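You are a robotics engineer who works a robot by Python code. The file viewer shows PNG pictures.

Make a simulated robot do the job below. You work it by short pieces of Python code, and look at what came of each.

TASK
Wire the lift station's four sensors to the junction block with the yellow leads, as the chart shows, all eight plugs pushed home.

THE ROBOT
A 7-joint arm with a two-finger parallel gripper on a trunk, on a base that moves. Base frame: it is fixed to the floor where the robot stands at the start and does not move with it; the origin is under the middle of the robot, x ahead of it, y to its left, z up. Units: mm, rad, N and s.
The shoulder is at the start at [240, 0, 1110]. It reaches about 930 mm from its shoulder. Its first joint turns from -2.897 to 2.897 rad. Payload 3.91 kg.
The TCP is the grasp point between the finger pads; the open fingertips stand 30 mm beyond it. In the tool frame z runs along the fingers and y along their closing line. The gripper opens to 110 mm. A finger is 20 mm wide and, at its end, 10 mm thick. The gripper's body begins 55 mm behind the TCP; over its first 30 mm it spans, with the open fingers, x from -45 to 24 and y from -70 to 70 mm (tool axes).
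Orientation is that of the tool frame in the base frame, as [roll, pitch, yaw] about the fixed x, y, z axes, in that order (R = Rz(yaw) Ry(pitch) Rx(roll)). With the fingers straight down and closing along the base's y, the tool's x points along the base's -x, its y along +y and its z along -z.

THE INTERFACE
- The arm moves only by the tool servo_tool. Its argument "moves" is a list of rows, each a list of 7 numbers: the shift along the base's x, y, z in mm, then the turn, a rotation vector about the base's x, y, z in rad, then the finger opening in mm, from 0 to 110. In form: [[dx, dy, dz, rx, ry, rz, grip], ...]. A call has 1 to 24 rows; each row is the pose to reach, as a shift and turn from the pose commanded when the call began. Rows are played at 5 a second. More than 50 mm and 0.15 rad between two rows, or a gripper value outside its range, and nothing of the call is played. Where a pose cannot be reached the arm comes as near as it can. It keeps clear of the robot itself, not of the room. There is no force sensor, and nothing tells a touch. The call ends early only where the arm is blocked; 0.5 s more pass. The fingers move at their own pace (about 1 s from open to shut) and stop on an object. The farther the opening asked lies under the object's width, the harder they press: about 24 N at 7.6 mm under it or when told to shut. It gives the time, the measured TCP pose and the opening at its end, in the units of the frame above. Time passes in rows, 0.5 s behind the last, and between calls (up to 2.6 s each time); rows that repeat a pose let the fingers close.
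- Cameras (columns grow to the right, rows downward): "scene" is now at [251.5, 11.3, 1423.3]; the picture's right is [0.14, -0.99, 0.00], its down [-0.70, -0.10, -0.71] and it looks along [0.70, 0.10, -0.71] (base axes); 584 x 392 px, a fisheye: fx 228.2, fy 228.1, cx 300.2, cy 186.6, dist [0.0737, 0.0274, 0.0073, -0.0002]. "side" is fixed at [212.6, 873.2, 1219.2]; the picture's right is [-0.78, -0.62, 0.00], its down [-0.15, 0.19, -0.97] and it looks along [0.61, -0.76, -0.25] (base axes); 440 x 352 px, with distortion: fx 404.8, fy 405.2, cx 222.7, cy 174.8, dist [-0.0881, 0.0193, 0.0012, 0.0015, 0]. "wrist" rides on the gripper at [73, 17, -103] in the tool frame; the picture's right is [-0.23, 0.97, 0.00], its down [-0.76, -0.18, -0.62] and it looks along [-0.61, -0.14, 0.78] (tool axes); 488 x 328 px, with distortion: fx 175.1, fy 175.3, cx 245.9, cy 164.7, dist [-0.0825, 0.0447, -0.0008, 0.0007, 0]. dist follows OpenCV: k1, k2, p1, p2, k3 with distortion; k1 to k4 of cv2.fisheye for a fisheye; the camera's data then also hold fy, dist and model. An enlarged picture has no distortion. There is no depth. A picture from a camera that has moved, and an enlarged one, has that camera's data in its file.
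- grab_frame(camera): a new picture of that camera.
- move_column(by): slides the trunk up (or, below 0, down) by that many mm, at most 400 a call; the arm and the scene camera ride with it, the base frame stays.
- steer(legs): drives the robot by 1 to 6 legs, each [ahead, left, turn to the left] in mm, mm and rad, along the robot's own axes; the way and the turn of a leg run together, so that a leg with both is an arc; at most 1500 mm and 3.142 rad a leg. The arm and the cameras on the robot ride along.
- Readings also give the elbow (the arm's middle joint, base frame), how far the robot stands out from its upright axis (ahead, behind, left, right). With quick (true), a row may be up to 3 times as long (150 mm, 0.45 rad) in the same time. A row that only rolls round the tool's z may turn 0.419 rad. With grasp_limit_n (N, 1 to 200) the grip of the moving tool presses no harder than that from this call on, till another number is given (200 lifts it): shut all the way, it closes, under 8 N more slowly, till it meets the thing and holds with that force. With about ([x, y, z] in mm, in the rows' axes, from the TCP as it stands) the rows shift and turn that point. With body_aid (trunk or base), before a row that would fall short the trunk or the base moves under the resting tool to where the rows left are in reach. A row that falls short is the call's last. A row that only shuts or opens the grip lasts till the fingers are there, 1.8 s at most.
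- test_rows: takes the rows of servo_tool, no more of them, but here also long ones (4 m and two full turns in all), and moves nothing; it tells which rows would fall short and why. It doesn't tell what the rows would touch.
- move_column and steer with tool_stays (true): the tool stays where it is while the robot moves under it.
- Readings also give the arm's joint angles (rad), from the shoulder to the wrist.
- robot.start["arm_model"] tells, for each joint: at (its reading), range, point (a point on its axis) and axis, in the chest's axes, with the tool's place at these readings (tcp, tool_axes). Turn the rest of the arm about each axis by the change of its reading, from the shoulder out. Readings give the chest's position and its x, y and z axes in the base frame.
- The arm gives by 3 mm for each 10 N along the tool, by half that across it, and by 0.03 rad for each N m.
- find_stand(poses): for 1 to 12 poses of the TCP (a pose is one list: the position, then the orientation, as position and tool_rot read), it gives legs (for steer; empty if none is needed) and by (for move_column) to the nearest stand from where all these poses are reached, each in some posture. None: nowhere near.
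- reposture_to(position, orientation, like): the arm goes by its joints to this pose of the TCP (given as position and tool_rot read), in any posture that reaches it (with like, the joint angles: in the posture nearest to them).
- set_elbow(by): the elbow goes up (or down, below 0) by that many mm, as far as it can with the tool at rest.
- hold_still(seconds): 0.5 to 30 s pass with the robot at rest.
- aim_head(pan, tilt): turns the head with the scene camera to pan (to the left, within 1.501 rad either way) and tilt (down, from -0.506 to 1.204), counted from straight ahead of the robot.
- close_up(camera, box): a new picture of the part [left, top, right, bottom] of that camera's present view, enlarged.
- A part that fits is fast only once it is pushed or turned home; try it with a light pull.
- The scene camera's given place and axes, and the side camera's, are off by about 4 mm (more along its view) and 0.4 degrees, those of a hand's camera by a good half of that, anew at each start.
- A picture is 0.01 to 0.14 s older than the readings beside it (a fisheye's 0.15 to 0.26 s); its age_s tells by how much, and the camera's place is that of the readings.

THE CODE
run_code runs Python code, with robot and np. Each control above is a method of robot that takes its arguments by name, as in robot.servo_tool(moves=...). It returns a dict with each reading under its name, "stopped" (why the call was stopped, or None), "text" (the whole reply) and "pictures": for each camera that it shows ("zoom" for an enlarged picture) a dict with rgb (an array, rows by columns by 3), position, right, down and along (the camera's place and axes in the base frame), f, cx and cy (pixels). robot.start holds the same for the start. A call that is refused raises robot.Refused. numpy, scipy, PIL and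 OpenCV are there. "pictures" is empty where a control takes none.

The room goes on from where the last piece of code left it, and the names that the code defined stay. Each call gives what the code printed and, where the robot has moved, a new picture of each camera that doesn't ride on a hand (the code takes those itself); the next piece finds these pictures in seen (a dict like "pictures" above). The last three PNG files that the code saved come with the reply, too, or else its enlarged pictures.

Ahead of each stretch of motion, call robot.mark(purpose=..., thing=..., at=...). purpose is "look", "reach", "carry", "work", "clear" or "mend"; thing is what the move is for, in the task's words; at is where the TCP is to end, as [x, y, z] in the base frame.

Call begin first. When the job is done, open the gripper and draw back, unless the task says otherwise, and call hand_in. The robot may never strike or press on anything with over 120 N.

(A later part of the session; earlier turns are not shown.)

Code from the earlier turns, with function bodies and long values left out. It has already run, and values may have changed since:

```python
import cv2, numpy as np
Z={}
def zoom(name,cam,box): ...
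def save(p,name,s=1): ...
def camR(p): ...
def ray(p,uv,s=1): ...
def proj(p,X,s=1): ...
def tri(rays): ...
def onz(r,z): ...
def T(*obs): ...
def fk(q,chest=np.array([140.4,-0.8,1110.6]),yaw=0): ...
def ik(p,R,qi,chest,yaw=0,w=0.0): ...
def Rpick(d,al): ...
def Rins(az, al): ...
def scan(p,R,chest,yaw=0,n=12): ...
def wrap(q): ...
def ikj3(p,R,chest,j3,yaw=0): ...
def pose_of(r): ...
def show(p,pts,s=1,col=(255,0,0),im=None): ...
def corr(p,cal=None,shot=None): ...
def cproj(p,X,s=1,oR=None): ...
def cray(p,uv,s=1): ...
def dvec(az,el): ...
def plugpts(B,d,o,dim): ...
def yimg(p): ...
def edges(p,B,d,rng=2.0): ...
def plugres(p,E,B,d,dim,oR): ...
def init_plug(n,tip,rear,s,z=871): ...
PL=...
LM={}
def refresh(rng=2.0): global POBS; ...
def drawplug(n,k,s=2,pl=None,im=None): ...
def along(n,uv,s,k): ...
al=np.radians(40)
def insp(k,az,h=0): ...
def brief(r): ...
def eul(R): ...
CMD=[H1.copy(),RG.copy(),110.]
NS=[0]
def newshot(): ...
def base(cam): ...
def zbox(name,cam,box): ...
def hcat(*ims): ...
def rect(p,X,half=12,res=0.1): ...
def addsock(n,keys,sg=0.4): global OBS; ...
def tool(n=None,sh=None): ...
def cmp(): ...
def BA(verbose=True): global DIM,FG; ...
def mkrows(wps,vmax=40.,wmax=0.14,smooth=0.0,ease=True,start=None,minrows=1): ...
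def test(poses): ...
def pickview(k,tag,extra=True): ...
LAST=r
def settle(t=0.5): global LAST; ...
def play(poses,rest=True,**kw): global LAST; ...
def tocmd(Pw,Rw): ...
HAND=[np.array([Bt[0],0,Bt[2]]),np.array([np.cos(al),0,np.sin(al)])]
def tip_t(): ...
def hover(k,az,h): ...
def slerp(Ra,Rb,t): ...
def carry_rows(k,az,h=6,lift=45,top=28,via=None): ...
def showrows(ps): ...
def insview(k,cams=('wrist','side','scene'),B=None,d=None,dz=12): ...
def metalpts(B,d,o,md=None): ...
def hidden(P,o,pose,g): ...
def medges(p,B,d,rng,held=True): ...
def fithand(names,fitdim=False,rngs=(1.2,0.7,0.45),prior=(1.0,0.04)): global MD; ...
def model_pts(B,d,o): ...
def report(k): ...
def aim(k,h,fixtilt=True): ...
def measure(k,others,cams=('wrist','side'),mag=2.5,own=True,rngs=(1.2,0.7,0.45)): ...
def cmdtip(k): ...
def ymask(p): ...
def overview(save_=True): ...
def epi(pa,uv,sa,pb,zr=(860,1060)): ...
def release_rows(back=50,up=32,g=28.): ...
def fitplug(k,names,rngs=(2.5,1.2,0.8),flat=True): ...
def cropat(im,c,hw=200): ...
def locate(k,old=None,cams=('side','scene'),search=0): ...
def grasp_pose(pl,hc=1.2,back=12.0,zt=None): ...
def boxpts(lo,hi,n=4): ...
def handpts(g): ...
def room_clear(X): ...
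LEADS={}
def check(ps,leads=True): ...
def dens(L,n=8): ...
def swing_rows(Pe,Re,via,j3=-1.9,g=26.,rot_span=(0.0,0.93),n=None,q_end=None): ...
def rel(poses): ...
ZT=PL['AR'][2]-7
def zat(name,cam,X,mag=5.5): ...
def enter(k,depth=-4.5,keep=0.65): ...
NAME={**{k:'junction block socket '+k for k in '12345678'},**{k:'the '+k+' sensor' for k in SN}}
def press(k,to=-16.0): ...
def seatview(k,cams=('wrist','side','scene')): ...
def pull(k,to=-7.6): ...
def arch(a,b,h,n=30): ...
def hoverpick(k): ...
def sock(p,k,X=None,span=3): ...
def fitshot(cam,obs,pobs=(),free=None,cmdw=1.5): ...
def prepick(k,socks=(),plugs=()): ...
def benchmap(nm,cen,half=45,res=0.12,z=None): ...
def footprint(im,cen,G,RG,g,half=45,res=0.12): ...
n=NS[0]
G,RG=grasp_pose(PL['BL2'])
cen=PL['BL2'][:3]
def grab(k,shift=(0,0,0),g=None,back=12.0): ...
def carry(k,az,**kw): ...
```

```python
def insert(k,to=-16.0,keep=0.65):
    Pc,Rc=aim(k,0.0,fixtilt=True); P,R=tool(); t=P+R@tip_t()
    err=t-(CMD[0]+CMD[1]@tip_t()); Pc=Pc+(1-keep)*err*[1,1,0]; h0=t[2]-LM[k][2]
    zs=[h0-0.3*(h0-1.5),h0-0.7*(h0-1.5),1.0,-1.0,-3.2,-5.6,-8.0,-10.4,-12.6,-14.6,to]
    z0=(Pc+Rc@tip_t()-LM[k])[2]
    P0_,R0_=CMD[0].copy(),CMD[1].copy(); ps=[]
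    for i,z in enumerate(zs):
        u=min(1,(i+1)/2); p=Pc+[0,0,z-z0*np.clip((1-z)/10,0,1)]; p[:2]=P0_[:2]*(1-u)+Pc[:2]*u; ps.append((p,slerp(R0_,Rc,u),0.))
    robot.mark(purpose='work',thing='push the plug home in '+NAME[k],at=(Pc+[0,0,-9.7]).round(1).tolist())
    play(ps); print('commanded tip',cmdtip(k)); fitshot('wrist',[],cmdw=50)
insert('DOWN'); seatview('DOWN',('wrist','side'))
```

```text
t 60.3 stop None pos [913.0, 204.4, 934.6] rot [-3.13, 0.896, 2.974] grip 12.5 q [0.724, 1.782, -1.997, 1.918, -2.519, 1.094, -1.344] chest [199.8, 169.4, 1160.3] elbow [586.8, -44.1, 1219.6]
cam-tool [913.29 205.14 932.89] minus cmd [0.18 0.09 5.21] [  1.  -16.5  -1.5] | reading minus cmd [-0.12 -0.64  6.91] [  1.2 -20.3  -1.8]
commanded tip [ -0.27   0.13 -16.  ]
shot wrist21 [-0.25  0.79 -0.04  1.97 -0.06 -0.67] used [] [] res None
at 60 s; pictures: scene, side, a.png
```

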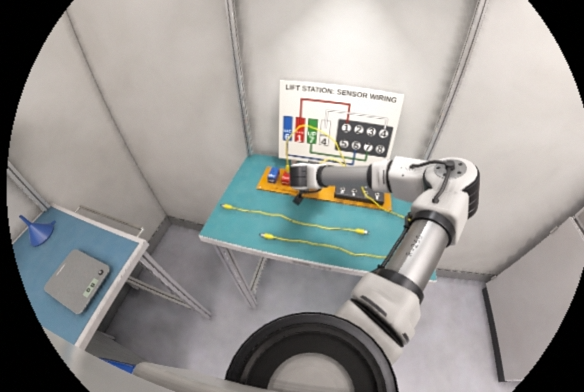

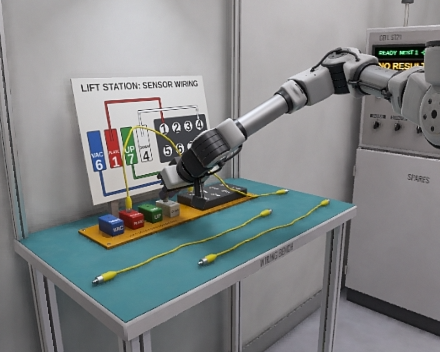

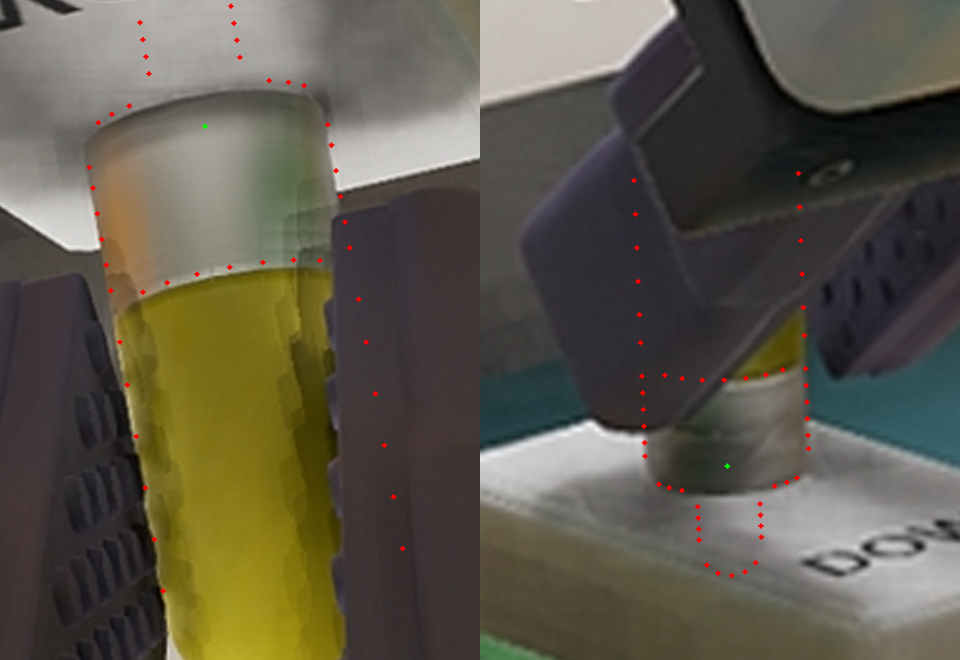

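```python
pull('DOWN'); fitshot('wrist',[],cmdw=50); seatview('DOWN',('wrist','side'))
PL['CL2']=PL['CL'].copy(); save(locate('CL2'),'b.png')
```

```text
t 61.7 stop None pos [913.5, 204.4, 934.0] rot [-3.128, 0.875, 2.981] grip 12.5 q [0.726, 1.791, -1.991, 1.916, -2.487, 1.082, -1.361] chest [200.2, 170.4, 1160.8] elbow [585.0, -44.7, 1223.2]
cam-tool [912.47 204.61 932.52] minus cmd [-0.65 -0.44 -3.57] [ 3.2  2.4 -0.2] | reading minus cmd [ 0.38 -0.64 -2.09] [3.4 0.7 3.6]
commanded tip [-0.27  0.13 -7.6 ]
shot wrist22 [ 0.05  0.7   0.5   0.66 -2.07 -0.31] used [] [] res None
CL2 [778.36 508.57 866.3 ] [1.47, -0.012] moved [-0.1  -0.13  0.04] n {'s22_CL2': 25, 'c22_CL2': 25} med 0.33
at 62 s; pictures: scene, side, a.png, b.png
```

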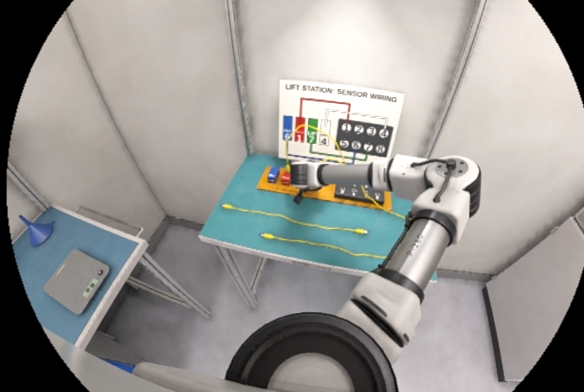

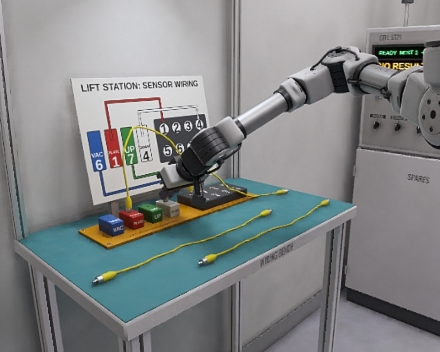

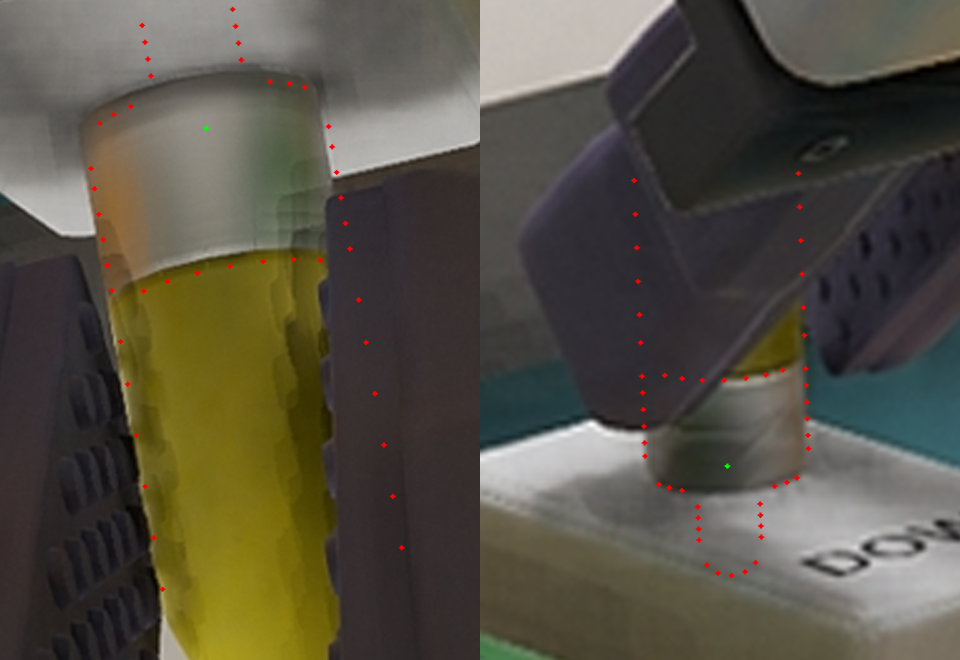

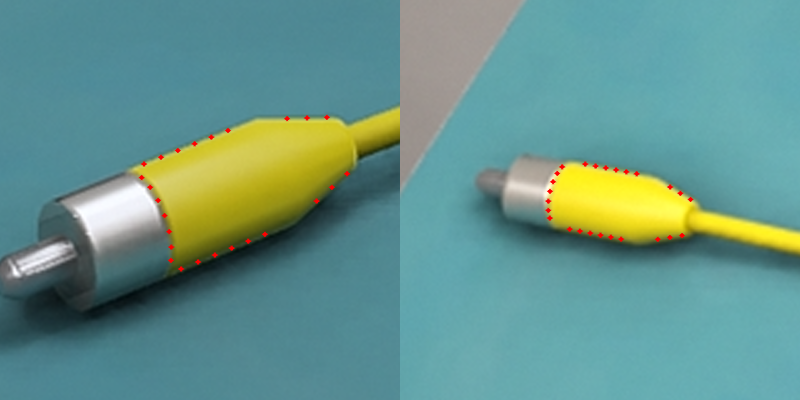

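```python
def release(k,back=45,up=26,g=26.):
    ps=release_rows(back=back,up=up,g=g)
    robot.mark(purpose='clear',thing='plug in '+NAME[k],at=ps[-1][0].round(1).tolist()); play(ps,rest=False)
def goto(k,via,thing,g=26.,j3=-1.8,**kw):
    Hh,RG,G=hoverpick(k); ps=swing_rows(Hh,RG,via,g=g,j3=j3,**kw); check(ps)
    pp=ps if len(ps)<=24 else [ps[int(round(i))] for i in np.linspace(0,len(ps)-1,24)]
    t=robot.test_rows(moves=rel(pp))['text']; print(t)
    if 'every row' not in t: return ps
    robot.mark(purpose='reach',thing=thing,at=G.round(1).tolist()); play(ps)
release('DOWN')
if goto('CL2',[(815,290,972),(785,420,950)],'left plug of the third yellow lead') is None:
    prepick('CL2'); save(overview(False)[0],'c.png',2)
```

```text
t 63.3 stop None pos [870.3, 210.9, 963.4] rot [-3.128, 0.877, 2.979] grip 25.7 q [0.778, 1.857, -1.941, 2.079, -2.454, 1.164, -1.314] chest [199.9, 170.5, 1160.5] elbow [570.4, -51.5, 1251.0]
cam-tool [869.75 211.66 960.95] minus cmd [ 0.87 -1.64 -1.14] [ 1.1 -0.5  1.2] | reading minus cmd [ 1.42 -2.4   1.31] [ 3.1 -1.3  1.6]
q end [ 0.51  1.56 -1.8   1.79 -1.44  0.67 -0.29]
turn 2.09 way 307.0
clear {'fing/bench': (21, 16)}
rows 17 max step [21.614, 0.135]
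every row is in reach
t 67.7 stop None pos [776.5, 483.2, 909.6] rot [3.141, -0.697, 1.474] grip 25.7 q [0.538, 1.244, -1.541, 1.787, -1.698, 0.993, -0.291] chest [200.1, 169.2, 1156.9] elbow [610.6, 23.1, 1043.8]
cam-tool [777.22 482.59 907.87] minus cmd [ 1.43 -0.48 -2.02] [0.4 0.  0.8] | reading minus cmd [ 0.71  0.13 -0.29] [-1.2 -0.3  3.3]
shot wrist24 [-0.55 -0.26  0.17  0.84 -0.28  1.08] used [] [('CL2', 25)] res 0.75
cam-tool [776.75 482.89 907.77] minus cmd [ 0.95 -0.19 -2.11] [-0.4 -0.1  2. ] | reading minus cmd [ 0.71  0.13 -0.29] [-1.2 -0.3  3.3]
plug change [-0.41 -0.17  0.    0.01  0.  ] step [ -0.85   1.98 -17.89] [ 0.  0. 11.]
at 68 s; pictures: scene, side, a.png, b.png, c.png
```

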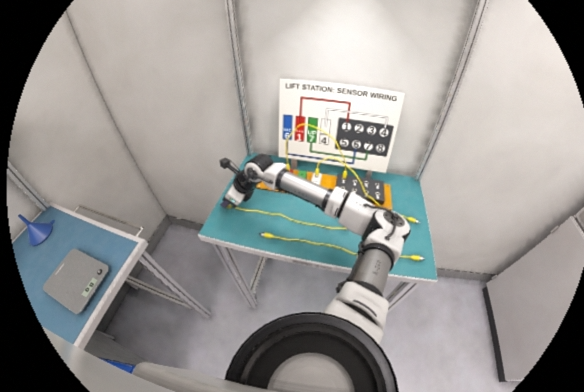

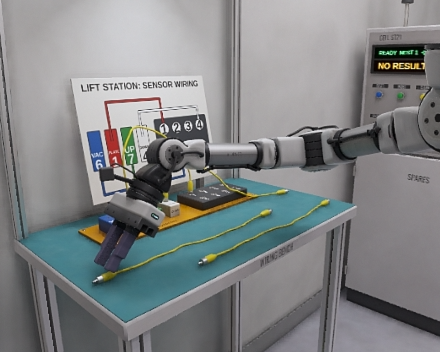

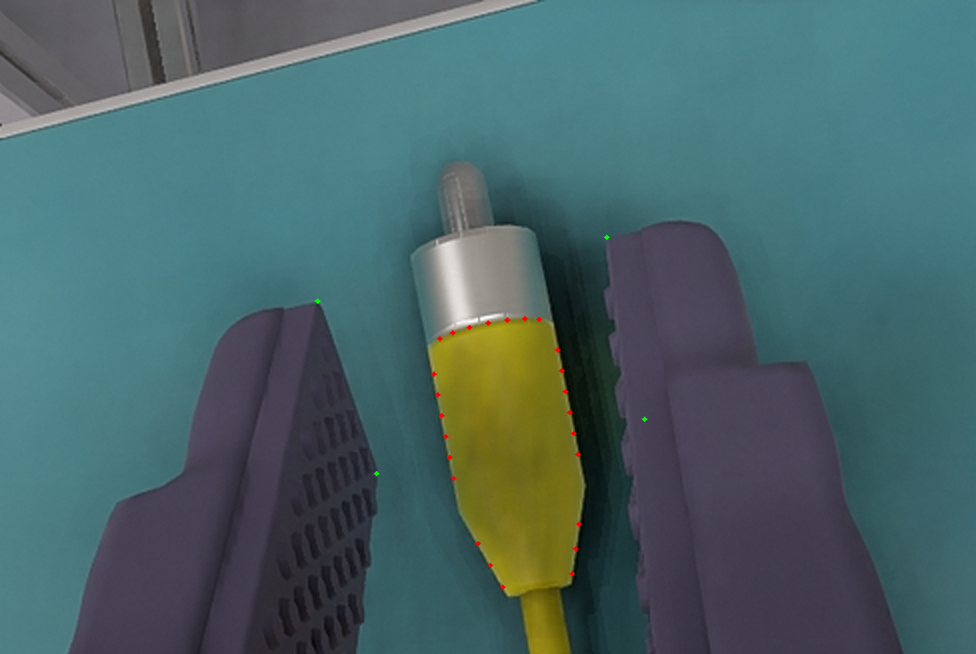

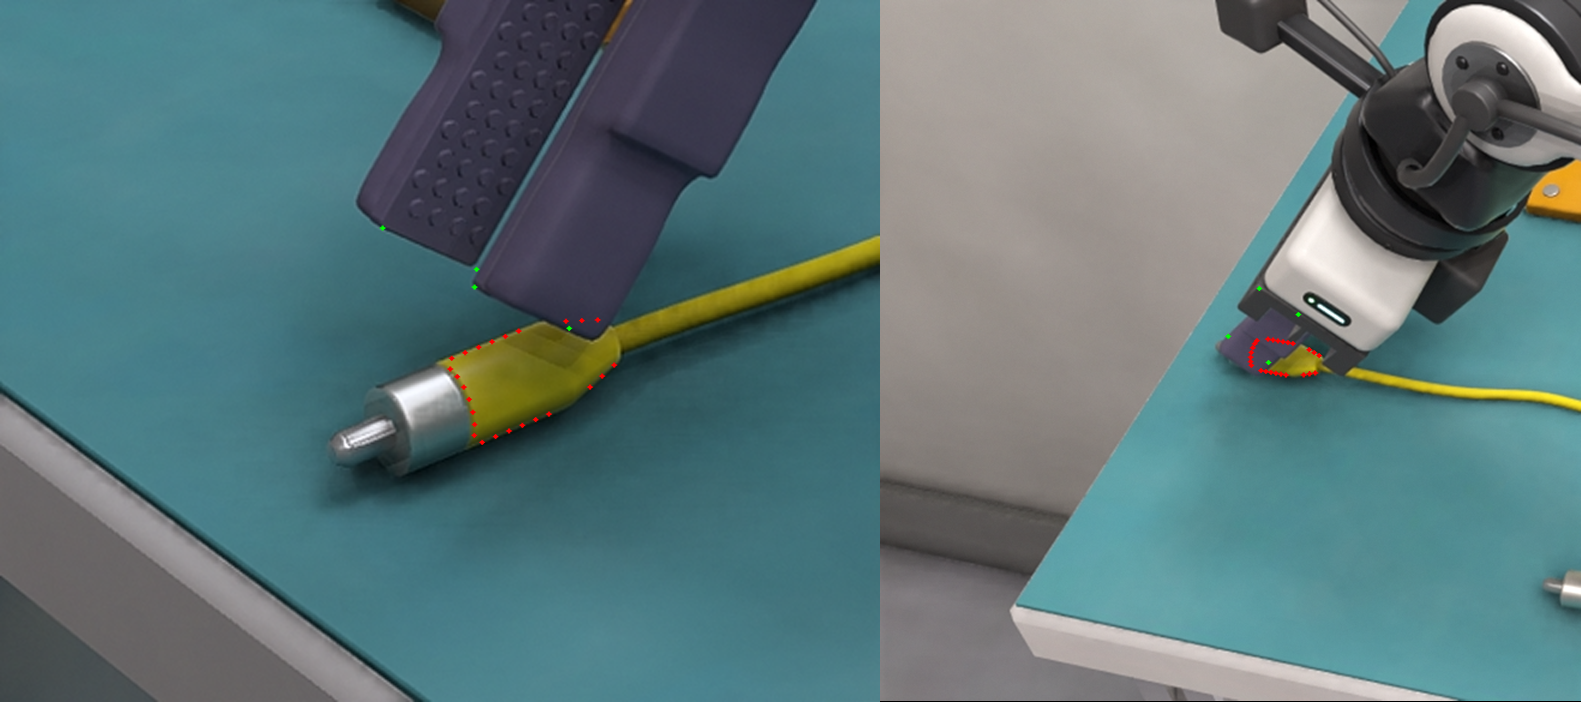

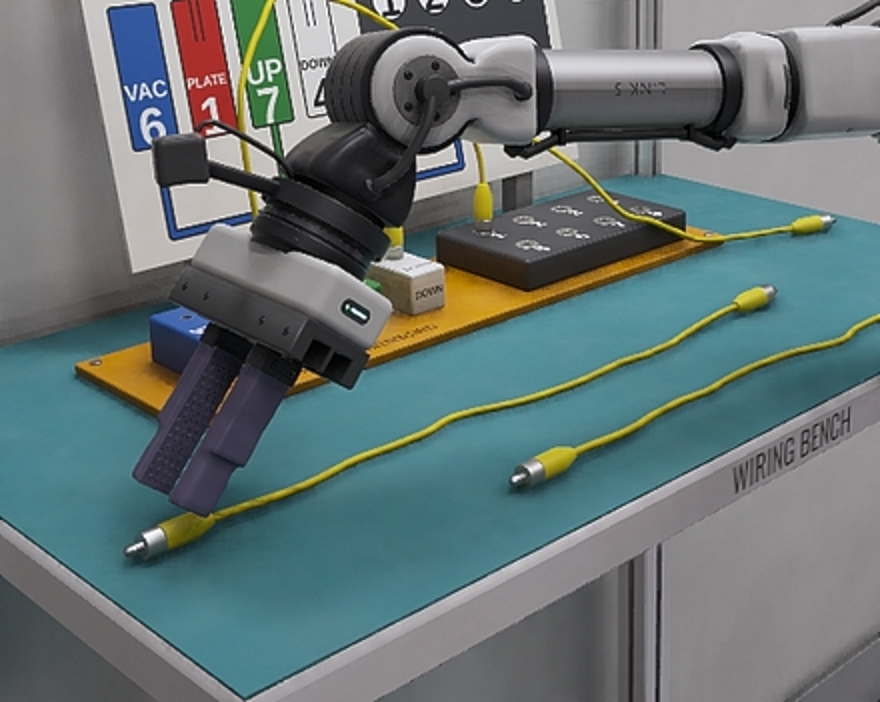

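```python
grab('CL2',shift=(0.3,0,-0.5))
```

```text
t 69.9 stop None pos [774.4, 484.5, 892.6] rot [3.14, -0.697, 1.481] grip 12.6 q [0.536, 1.222, -1.564, 1.773, -1.71, 0.974, -0.314] chest [200.1, 169.2, 1156.9] elbow [609.7, 28.4, 1035.6]
cam-tool [774.47 485.45 889.1 ] minus cmd [-0.77  0.39 -2.41] [ 1.7  0.2 -0.2] | reading minus cmd [-0.84 -0.55  1.1 ] [-1.6 -1.2 -1.5]
shot wrist25 [-0.15  0.31 -1.94  1.34 -1.1  -0.85] used [] [] res None
in hand from bench pose [ 2.28  1.21 34.17]
hand [ 2.24 -0.07 34.47] [0.757, 0.002, 0.653] change [-0.36 -0.07  1.07] [-14.   2.] sd [0.25 0.1  0.62] [8. 4.] n [30] med 0.42 MD [ 6.95 10.09  2.66 19.71]
at 70 s; pictures: scene, side, a.png, b.png
```

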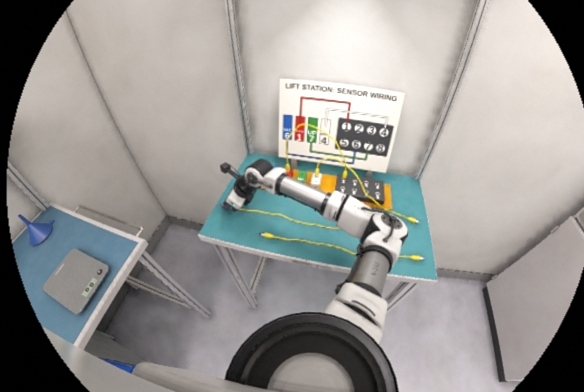

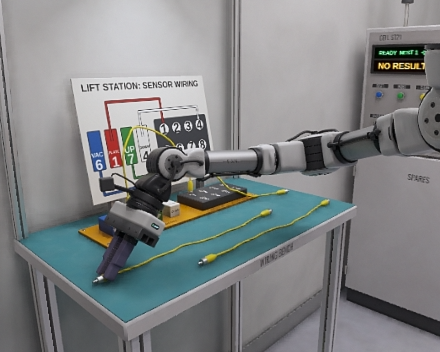

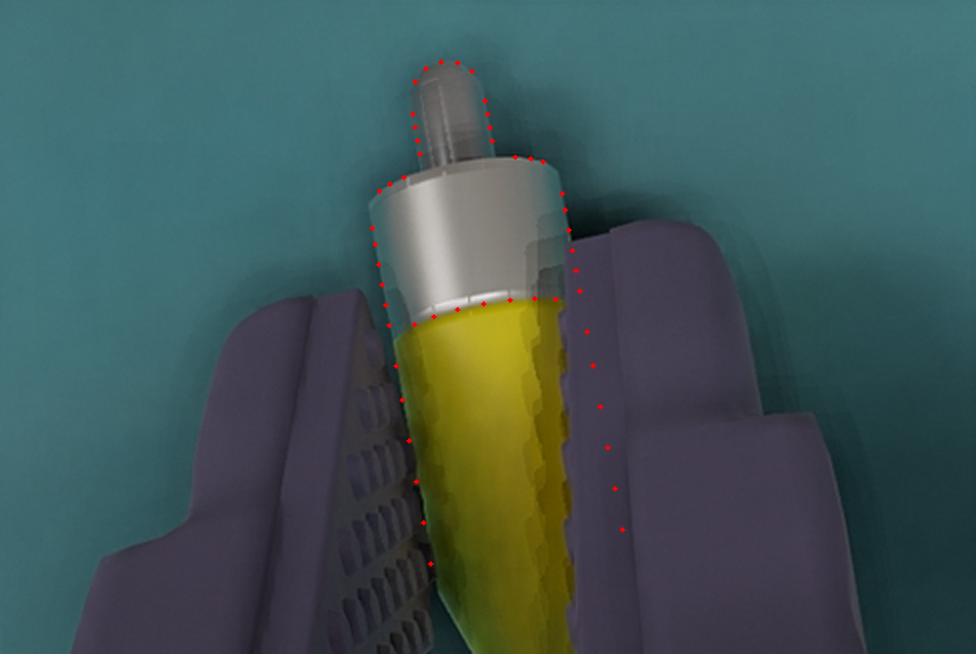

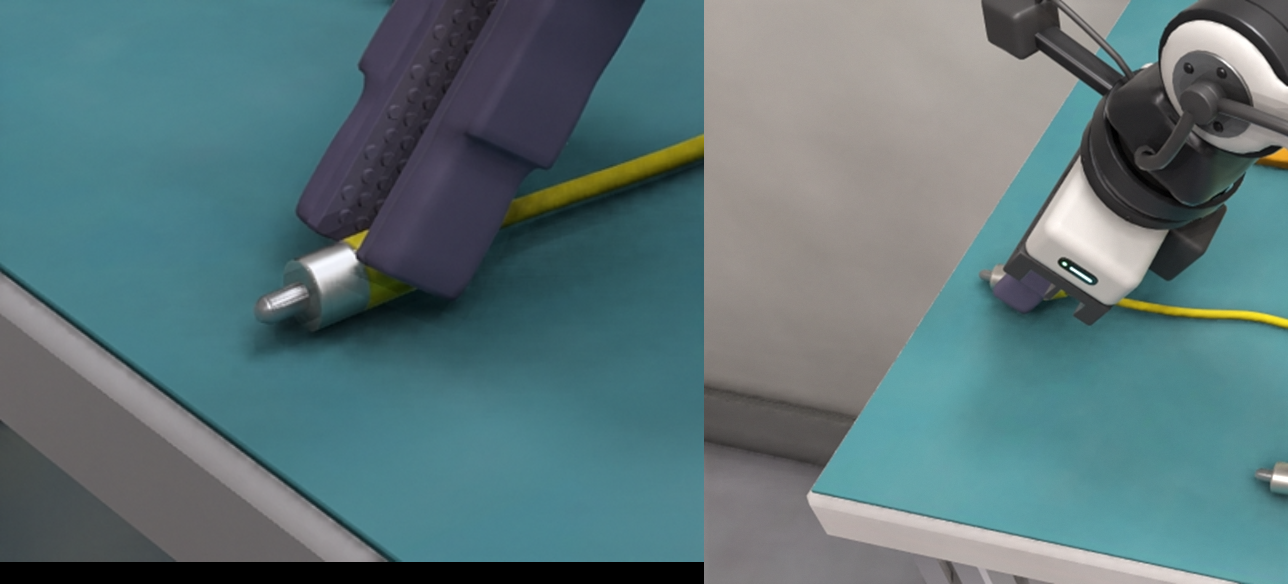

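```python
if carry('VAC',-10,h=5,top=24) is None:
    measure('VAC',['UP','5'],rngs=(1.8,0.8,0.45)); save(base('wrist'),'b.png',1.6); save(overview(False)[0],'c.png',2)
```

```text
clear {'fing/bench': (15, 0), 'fing/sens': (22, 17)}
rows 18 max step [24.454, 0.131]
every row is in reach
t 74.5 stop None pos [926.2, 368.8, 950.5] rot [-3.141, 0.858, 2.963] grip 12.6 q [0.316, 1.801, -1.981, 1.693, -2.302, 1.216, -1.304] chest [199.5, 168.9, 1156.3] elbow [645.4, 88.4, 1229.9]
cam-tool [925.4  368.42 948.93] minus cmd [-0.68 -1.49  0.43] [ 2.6  1.2 -2.9] | reading minus cmd [ 0.12 -1.11  1.99] [ 2.2  0.4 -4.5]
shot wrist26 [1.39 0.28 0.64 0.71 0.02 0.16] used ['VAC', 'UP'] [] res 0.37
cam-tool [926.45 369.45 949.5 ] minus cmd [ 0.37 -0.46  0.99] [ 2.3  0.6 -3.1] | reading minus cmd [ 0.12 -1.11  1.99] [ 2.2  0.4 -4.5]
hand [ 2.36  0.1  34.2 ] [0.759, 0.003, 0.651] change [ 0.12  0.17 -0.27] [3. 0.] sd [0.08 0.06 0.2 ] [5. 4.] n [30, 28] med 0.38 MD [ 6.95 10.09  2.66 19.71]
tip minus socket [ 0.03 -0.2   6.05] axis [-0.004, 0.003, -1.0]
at 74 s; pictures: scene, side, a.png, b.png, c.png
```

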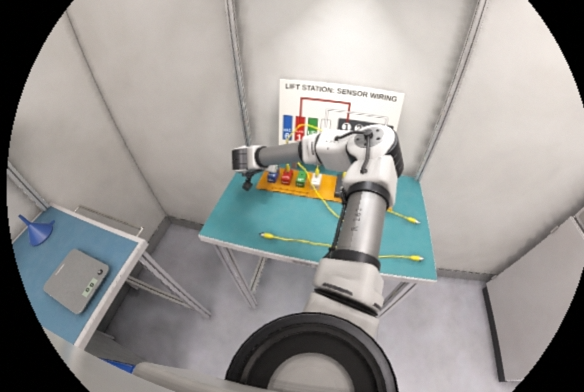

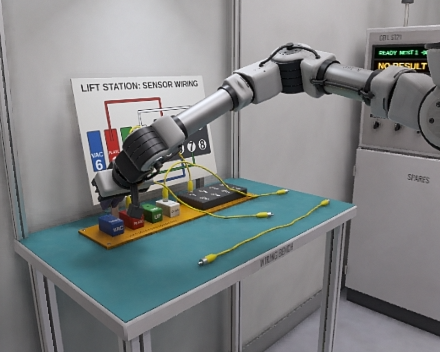

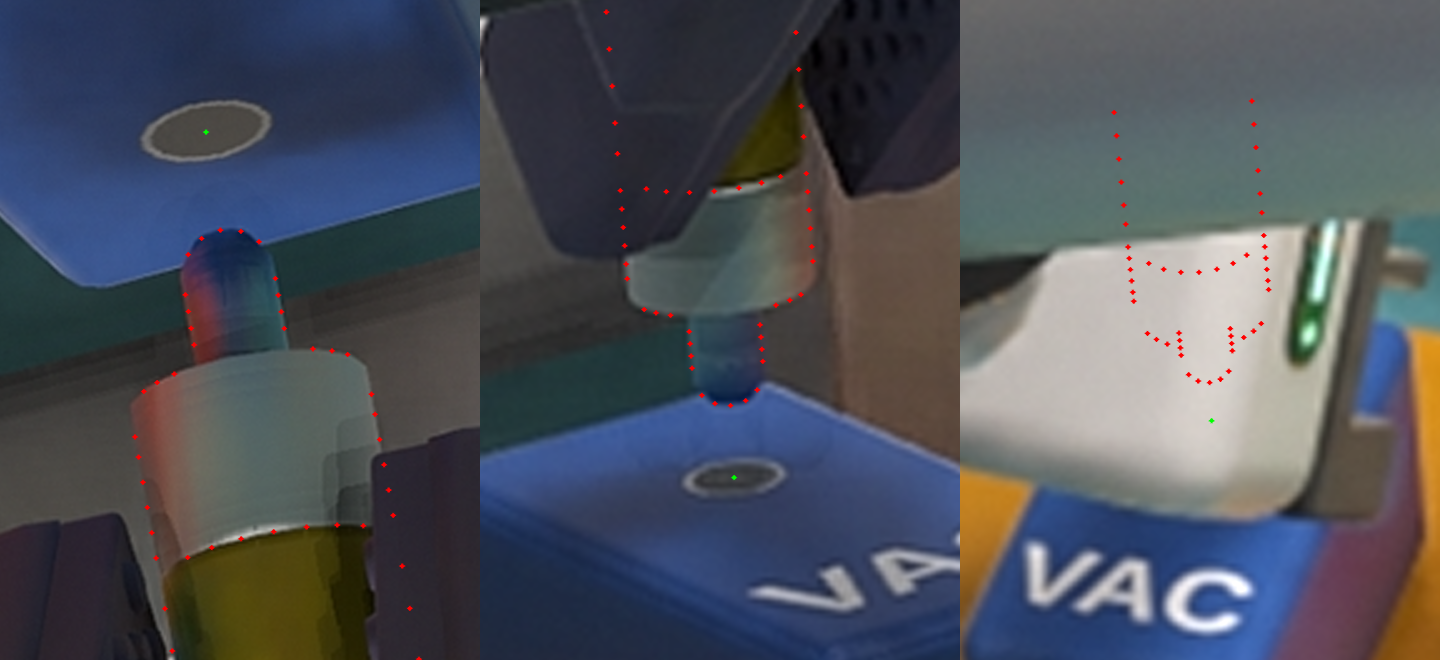

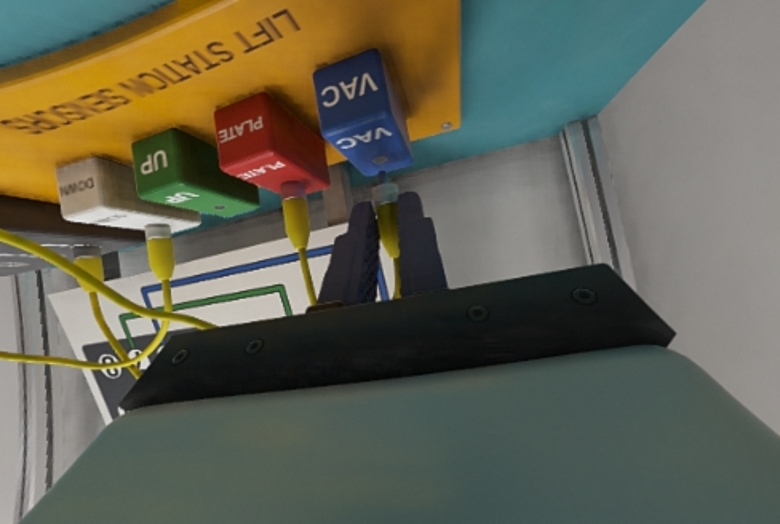

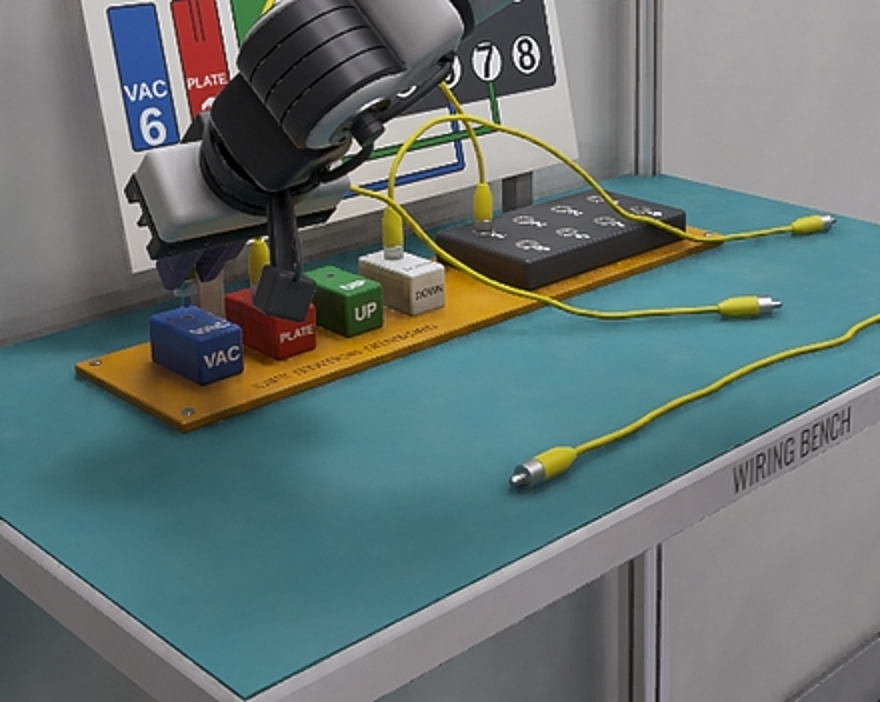

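```python
insert('VAC'); seatview('VAC',('wrist','side'))
```

```text
t 77.5 stop None pos [925.3, 368.5, 933.6] rot [-3.136, 0.878, 2.971] grip 12.6 q [0.302, 1.773, -2.011, 1.686, -2.356, 1.218, -1.271] chest [199.5, 169.9, 1158.6] elbow [648.8, 91.5, 1215.9]
cam-tool [926.62 370.65 932.12] minus cmd [0.61 0.56 4.79] [  0.7 -15.8   2. ] | reading minus cmd [-0.71 -1.59  6.27] [ -1.4 -15.1  -0.3]
commanded tip [ -0.22   0.28 -16.  ]
shot wrist27 [-0.99  0.92 -0.32  0.4   1.38  1.07] used [] [] res None
at 77 s; pictures: scene, side, a.png
```

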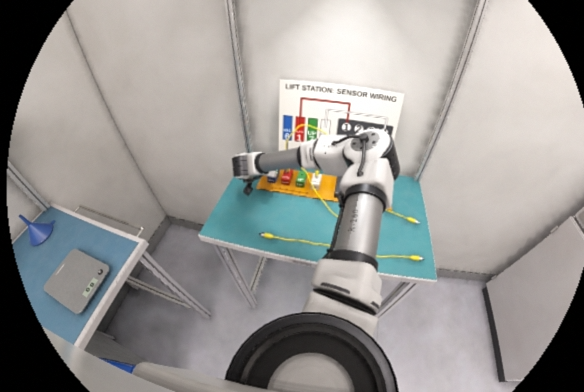

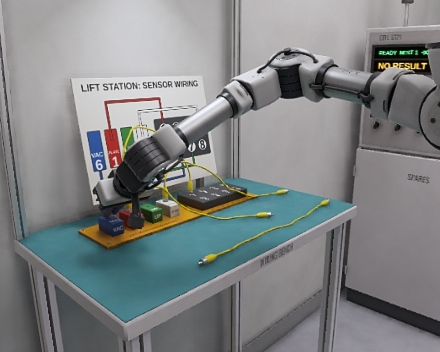

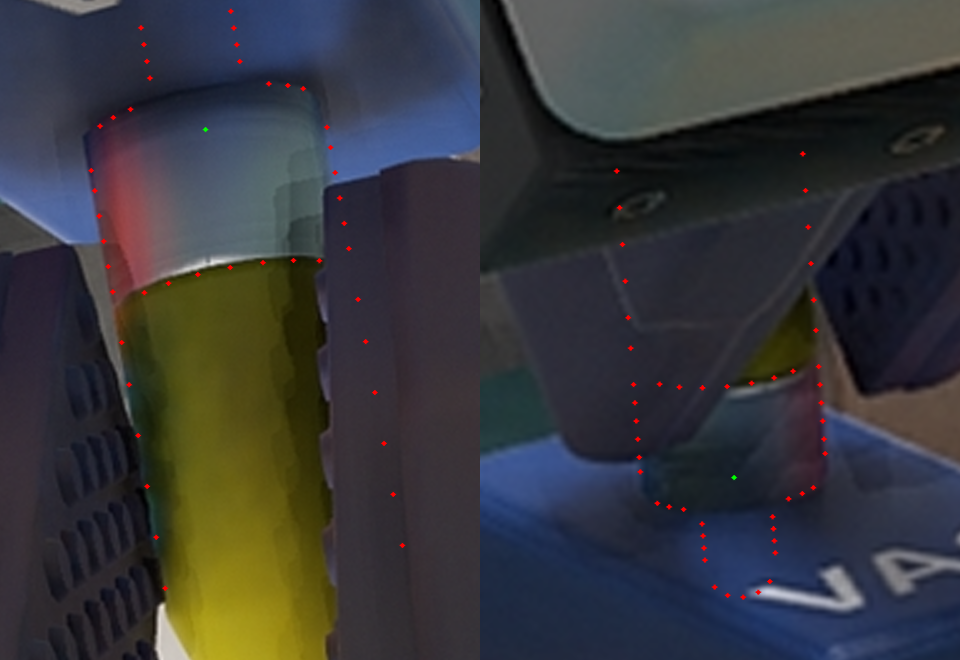

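```python
pull('VAC'); fitshot('wrist',[],cmdw=50); seatview('VAC',('wrist','side'))
PL['BR2']=PL['BR'].copy(); PL['BR2'][3]-=0.3; i1=locate('BR2',search=25)
s,c=overview(False); save(i1,'b.png'); save(hcat(cv2.resize(s['rgb'],None,fx=2,fy=2),cv2.resize(c['rgb'],None,fx=1.2,fy=1.2)),'c.png')
```

```text
t 78.6 stop None pos [927.1, 369.7, 933.5] rot [-3.132, 0.862, 2.975] grip 12.6 q [0.304, 1.78, -2.005, 1.682, -2.328, 1.213, -1.288] chest [200.9, 169.5, 1158.2] elbow [651.8, 93.8, 1219.8]
cam-tool [924.52 369.4  933.17] minus cmd [-1.49 -0.69 -2.55] [ 0.8  4.4 -2.6] | reading minus cmd [ 1.09 -0.39 -2.23] [-1.3  1.1  0.7]
commanded tip [-0.22  0.28 -7.6 ]
shot wrist28 [ 0.43  0.02  1.15  1.63 -2.05  0.52] used [] [] res None
search [38.36 -4.   12.   -0.  ]
BR2 [ 797.42 -156.1   866.3 ] [-1.925, -0.004] moved [-0.92  2.    0.02] n {'s28_BR2': 25, 'c28_BR2': 25} med 0.26
at 79 s; pictures: scene, side, a.png, b.png, c.png
```

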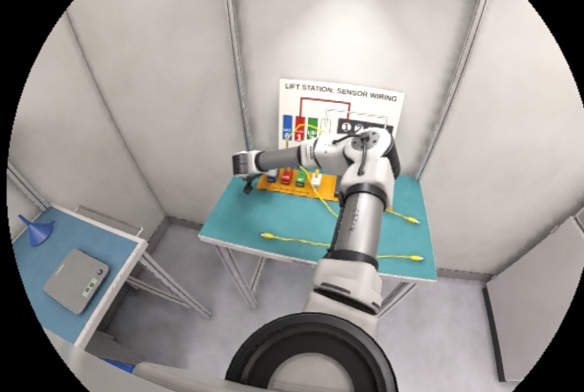

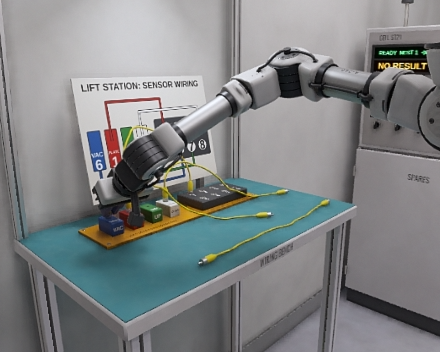

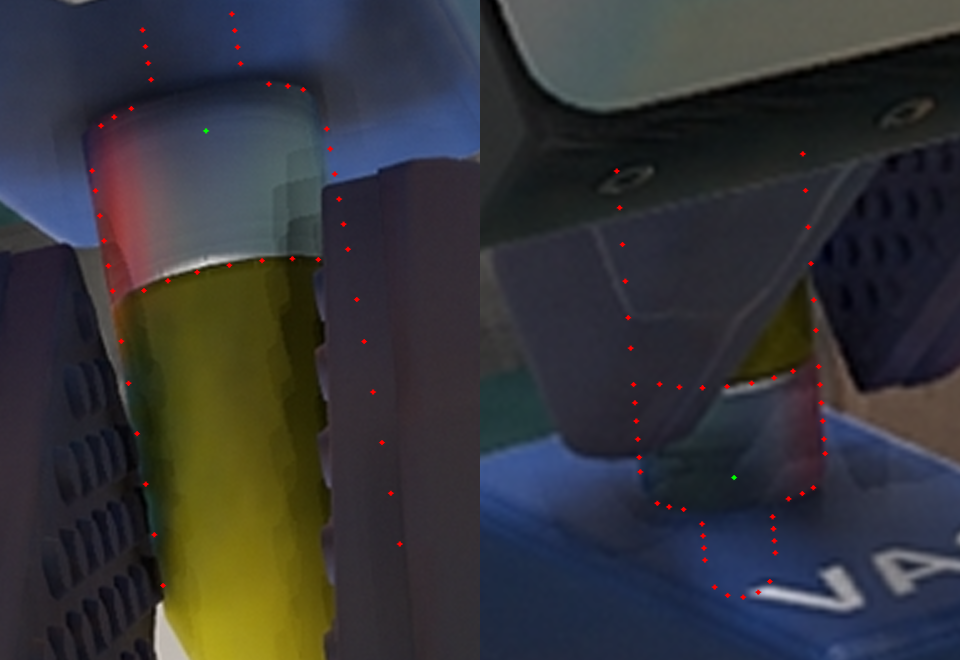

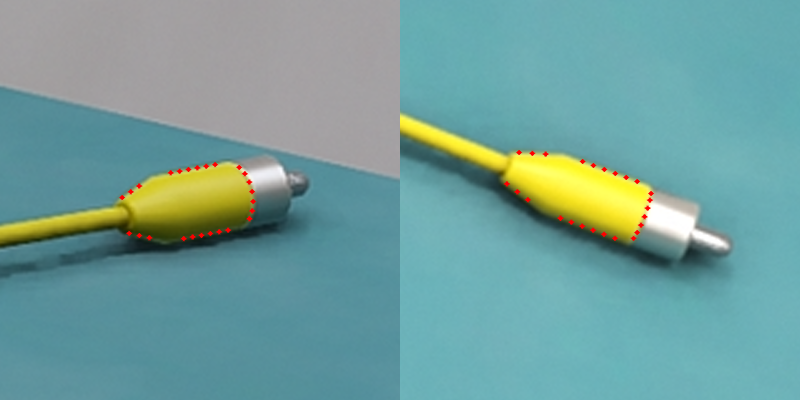

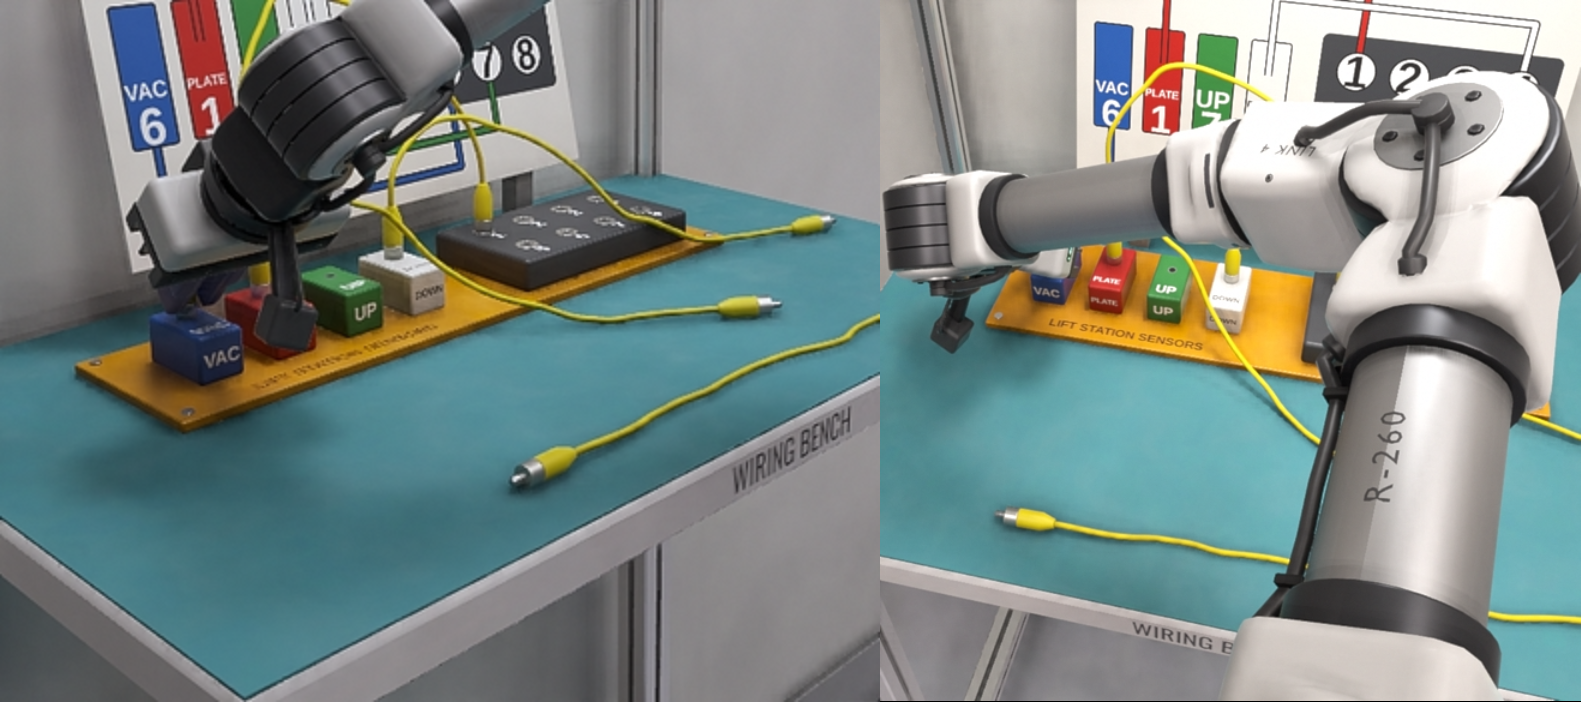

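```python
s=Z['s%d_o'%NS[0]]; a=onz(cray(s,(781,303),2),ZT+7); b=onz(cray(s,(720,308),2),ZT+7); d=(a-b)/np.linalg.norm(a-b); print(a,b,np.linalg.norm(a-b))
PL['CR2']=np.r_[b+d*28,np.arctan2(d[1],d[0]),0]; save(locate('CR2',cams=('side',),search=6),'a.png')
ch=np.array(LAST['chest position'])
for k in('BR2','CR2','DR'):
    G,RG=grasp_pose(PL[k])
    for j3 in(-1.6,-1.9,-2.1,-2.3): 
        q=ikj3(G,RG,ch,j3); print(k,q)
```

```text
[718.37  31.31 866.28] [746.72  66.98 866.28] 45.569565899559294
search [19.29  0.   -1.   -0.06]
CR2 [728.76  48.14 866.35] [-2.243, -0.005] moved [-0.54  4.07  0.07] n {'s28_CR2': 21} med 0.32
BR2 [ 1.05  1.34 -1.6   1.43 -2.33  1.97  2.22]
BR2 [ 1.    1.6  -1.9   1.43 -1.98  1.75  2.37]
BR2 [ 0.93  1.75 -2.1   1.43 -1.78  1.59  2.43]
BR2 [ 0.84  1.88 -2.3   1.43 -1.61  1.44  2.44]
CR2 [ 0.86  1.29 -1.6   1.67 -1.92  2.26  3.03]
CR2 [ 0.8   1.62 -1.9   1.67 -1.58  1.94  3.1 ]
CR2 [ 0.71  1.8  -2.1   1.67 -1.4   1.73  3.08]
CR2 [ 0.6   1.95 -2.3   1.67 -1.24  1.56  3.04]
DR [ 1.55  1.02 -1.6   2.14 -2.75  2.14  1.85]
DR [ 1.45  1.59 -1.9   2.14 -2.23  1.78  2.35]
DR [ 1.31  1.88 -2.1   2.14 -2.04  1.51  2.52]
DR [ 1.16  2.08 -2.3   2.14 -1.92  1.28  2.62]
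at 79 s; pictures: a.png
```

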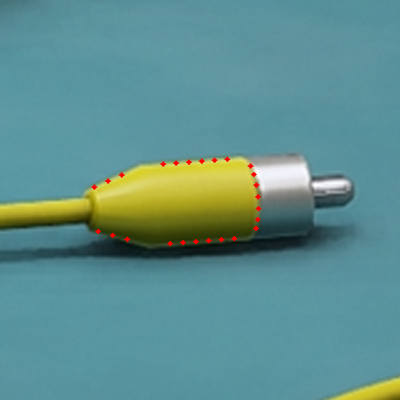

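```python
release('VAC')
n=NS[0]; s=zbox('s%d_o'%n,'side',[60,110,320,318]); c=zat('c%d_o'%n,'scene',[850,150,900],2.9); save(s,'a.png',2.2); save(c,'b.png',1.6)
LEADS['B']=dens([(936,201,900),(936,201,945),(930,185,985),(912,140,990),(885,70,965),(860,10,915),(840,-45,875),(820,-95,863)])
LEADS['C']=dens([(950,365,900),(950,365,945),(940,345,985),(915,305,990),(885,250,960),(850,195,905),(805,135,868),(760,85,863)])
Hh,RG,G=hoverpick('BR2')
ps=swing_rows(Hh,RG,[(815,290,1020),(775,90,1025),(795,-90,965)],g=26.,j3=-2.0); check(ps); test(ps)
```

```text
t 80.3 stop None pos [881.5, 378.9, 962.0] rot [-3.132, 0.86, 2.975] grip 26.3 q [0.325, 1.843, -1.96, 1.834, -2.29, 1.306, -1.227] chest [200.5, 169.6, 1158.4] elbow [645.6, 86.2, 1239.6]
cam-tool [881.73 379.28 959.5 ] minus cmd [ 0.01  1.2  -2.23] [1.5 4.8 0.5] | reading minus cmd [-0.23  0.82  0.27] [-0.9  3.   0.7]
q end [ 0.97  1.73 -2.    1.44 -1.84  1.68  2.4 ]
turn 4.58 way 597.0
clear {'fing/bench': (21, 34)}
rows 35 max step [18.537, 0.142]
every row is in reach
at 80 s; pictures: scene, side, a.png, b.png
```

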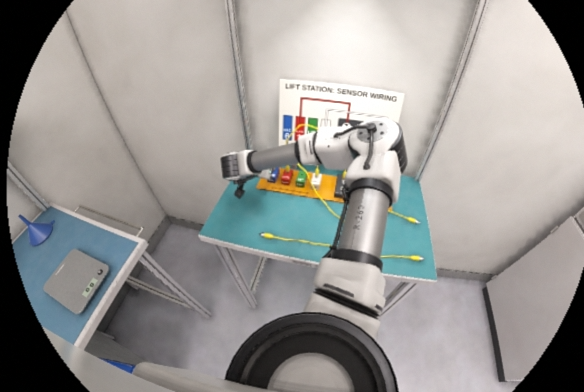

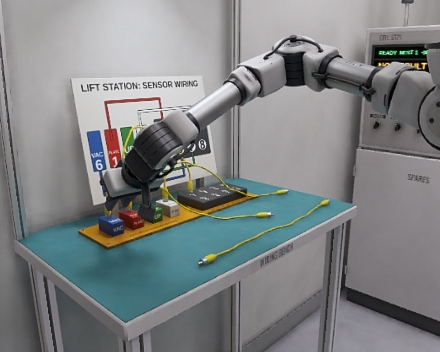

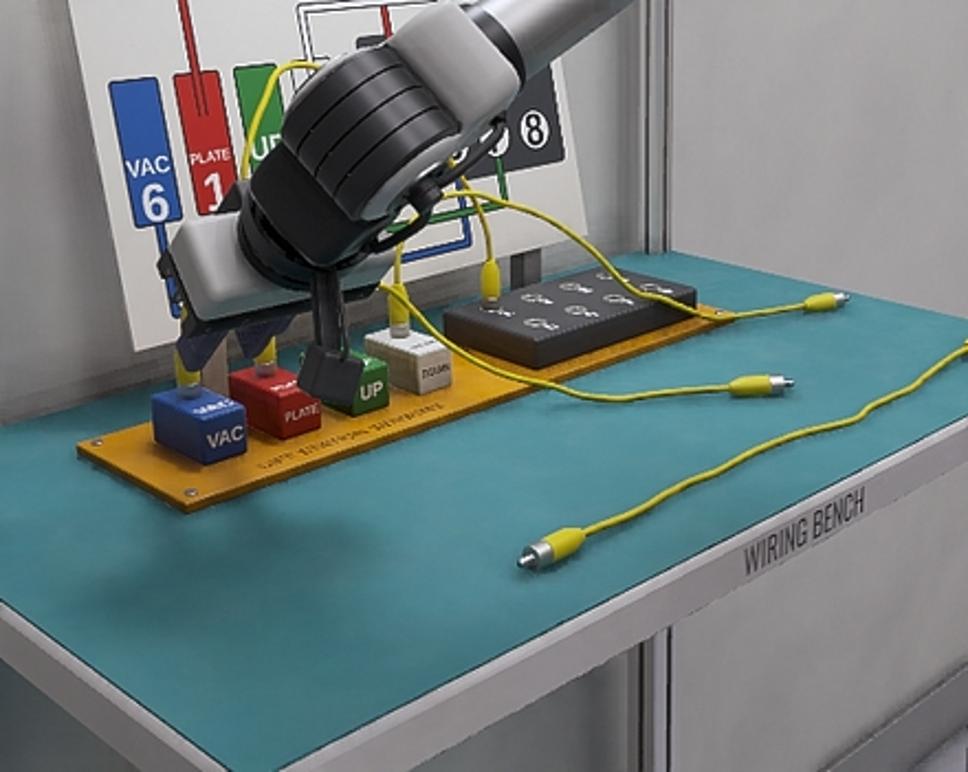

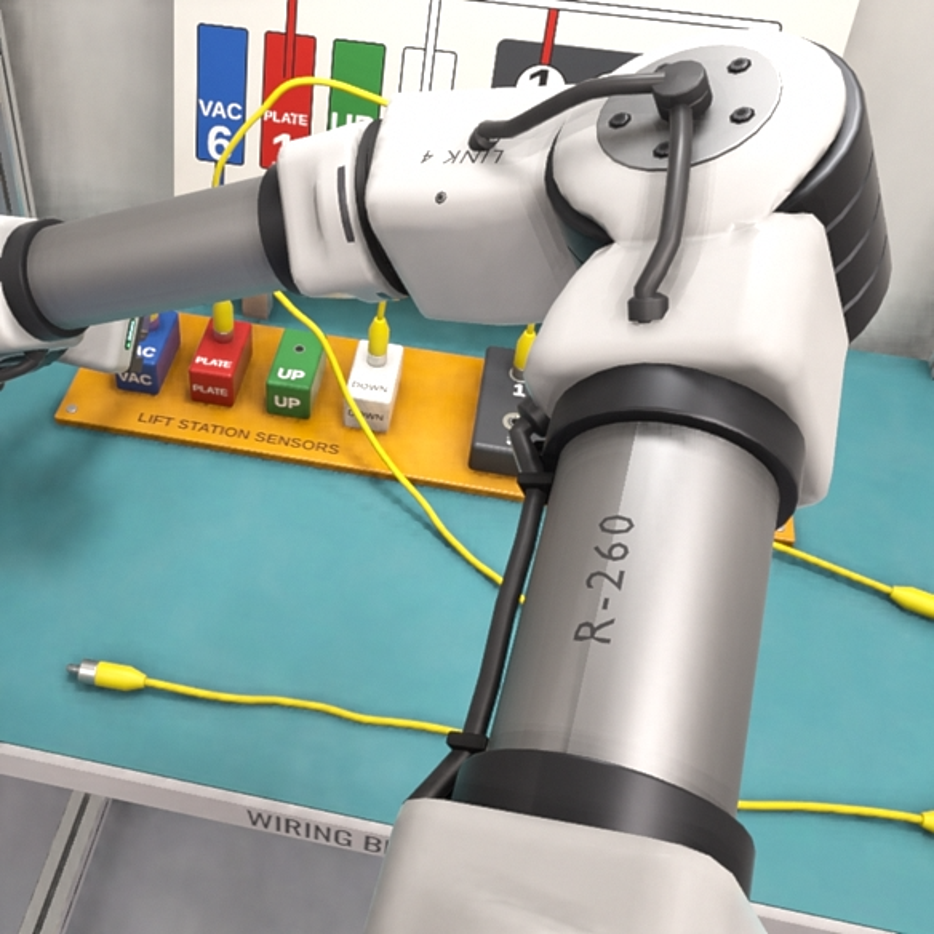

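```python
robot.mark(purpose='reach',thing='right plug of the yellow lead from DOWN',at=G.round(1).tolist()); play(ps)
prepick('BR2',plugs=['DR']); s,c=overview(False); save(hcat(cv2.resize(s['rgb'],None,fx=2,fy=2),cv2.resize(base('wrist')['rgb'],None,fx=1.5,fy=1.5)),'c.png')
```

```text
t 88.6 stop None pos [806.2, -131.9, 910.4] rot [3.139, -0.699, -1.92] grip 26.3 q [0.991, 1.667, -1.922, 1.447, -1.913, 1.74, 2.377] chest [200.8, 168.9, 1159.3] elbow [521.8, -111.9, 1179.4]
cam-tool [ 805.36 -133.2   909.34] minus cmd [-0.95 -1.13 -0.55] [1.  1.1 0.1] | reading minus cmd [-0.12  0.17  0.51] [-0.1  2.2  3.5]
shot wrist30 [ 0.17  0.24 -0.2  -0.37 -0.47  2.55] used [] [('BR2', 25), ('DR', 25)] res 0.98
cam-tool [ 805.26 -132.91  909.5 ] minus cmd [-1.06 -0.84 -0.39] [0.6 1.9 2.6] | reading minus cmd [-0.12  0.17  0.51] [-0.1  2.2  3.5]
plug change [-0.52  0.07  0.    0.    0.  ] step [ -0.26  -0.93 -19.61] [-1. -2.  2.]
at 89 s; pictures: scene, side, a.png, b.png, c.png
```

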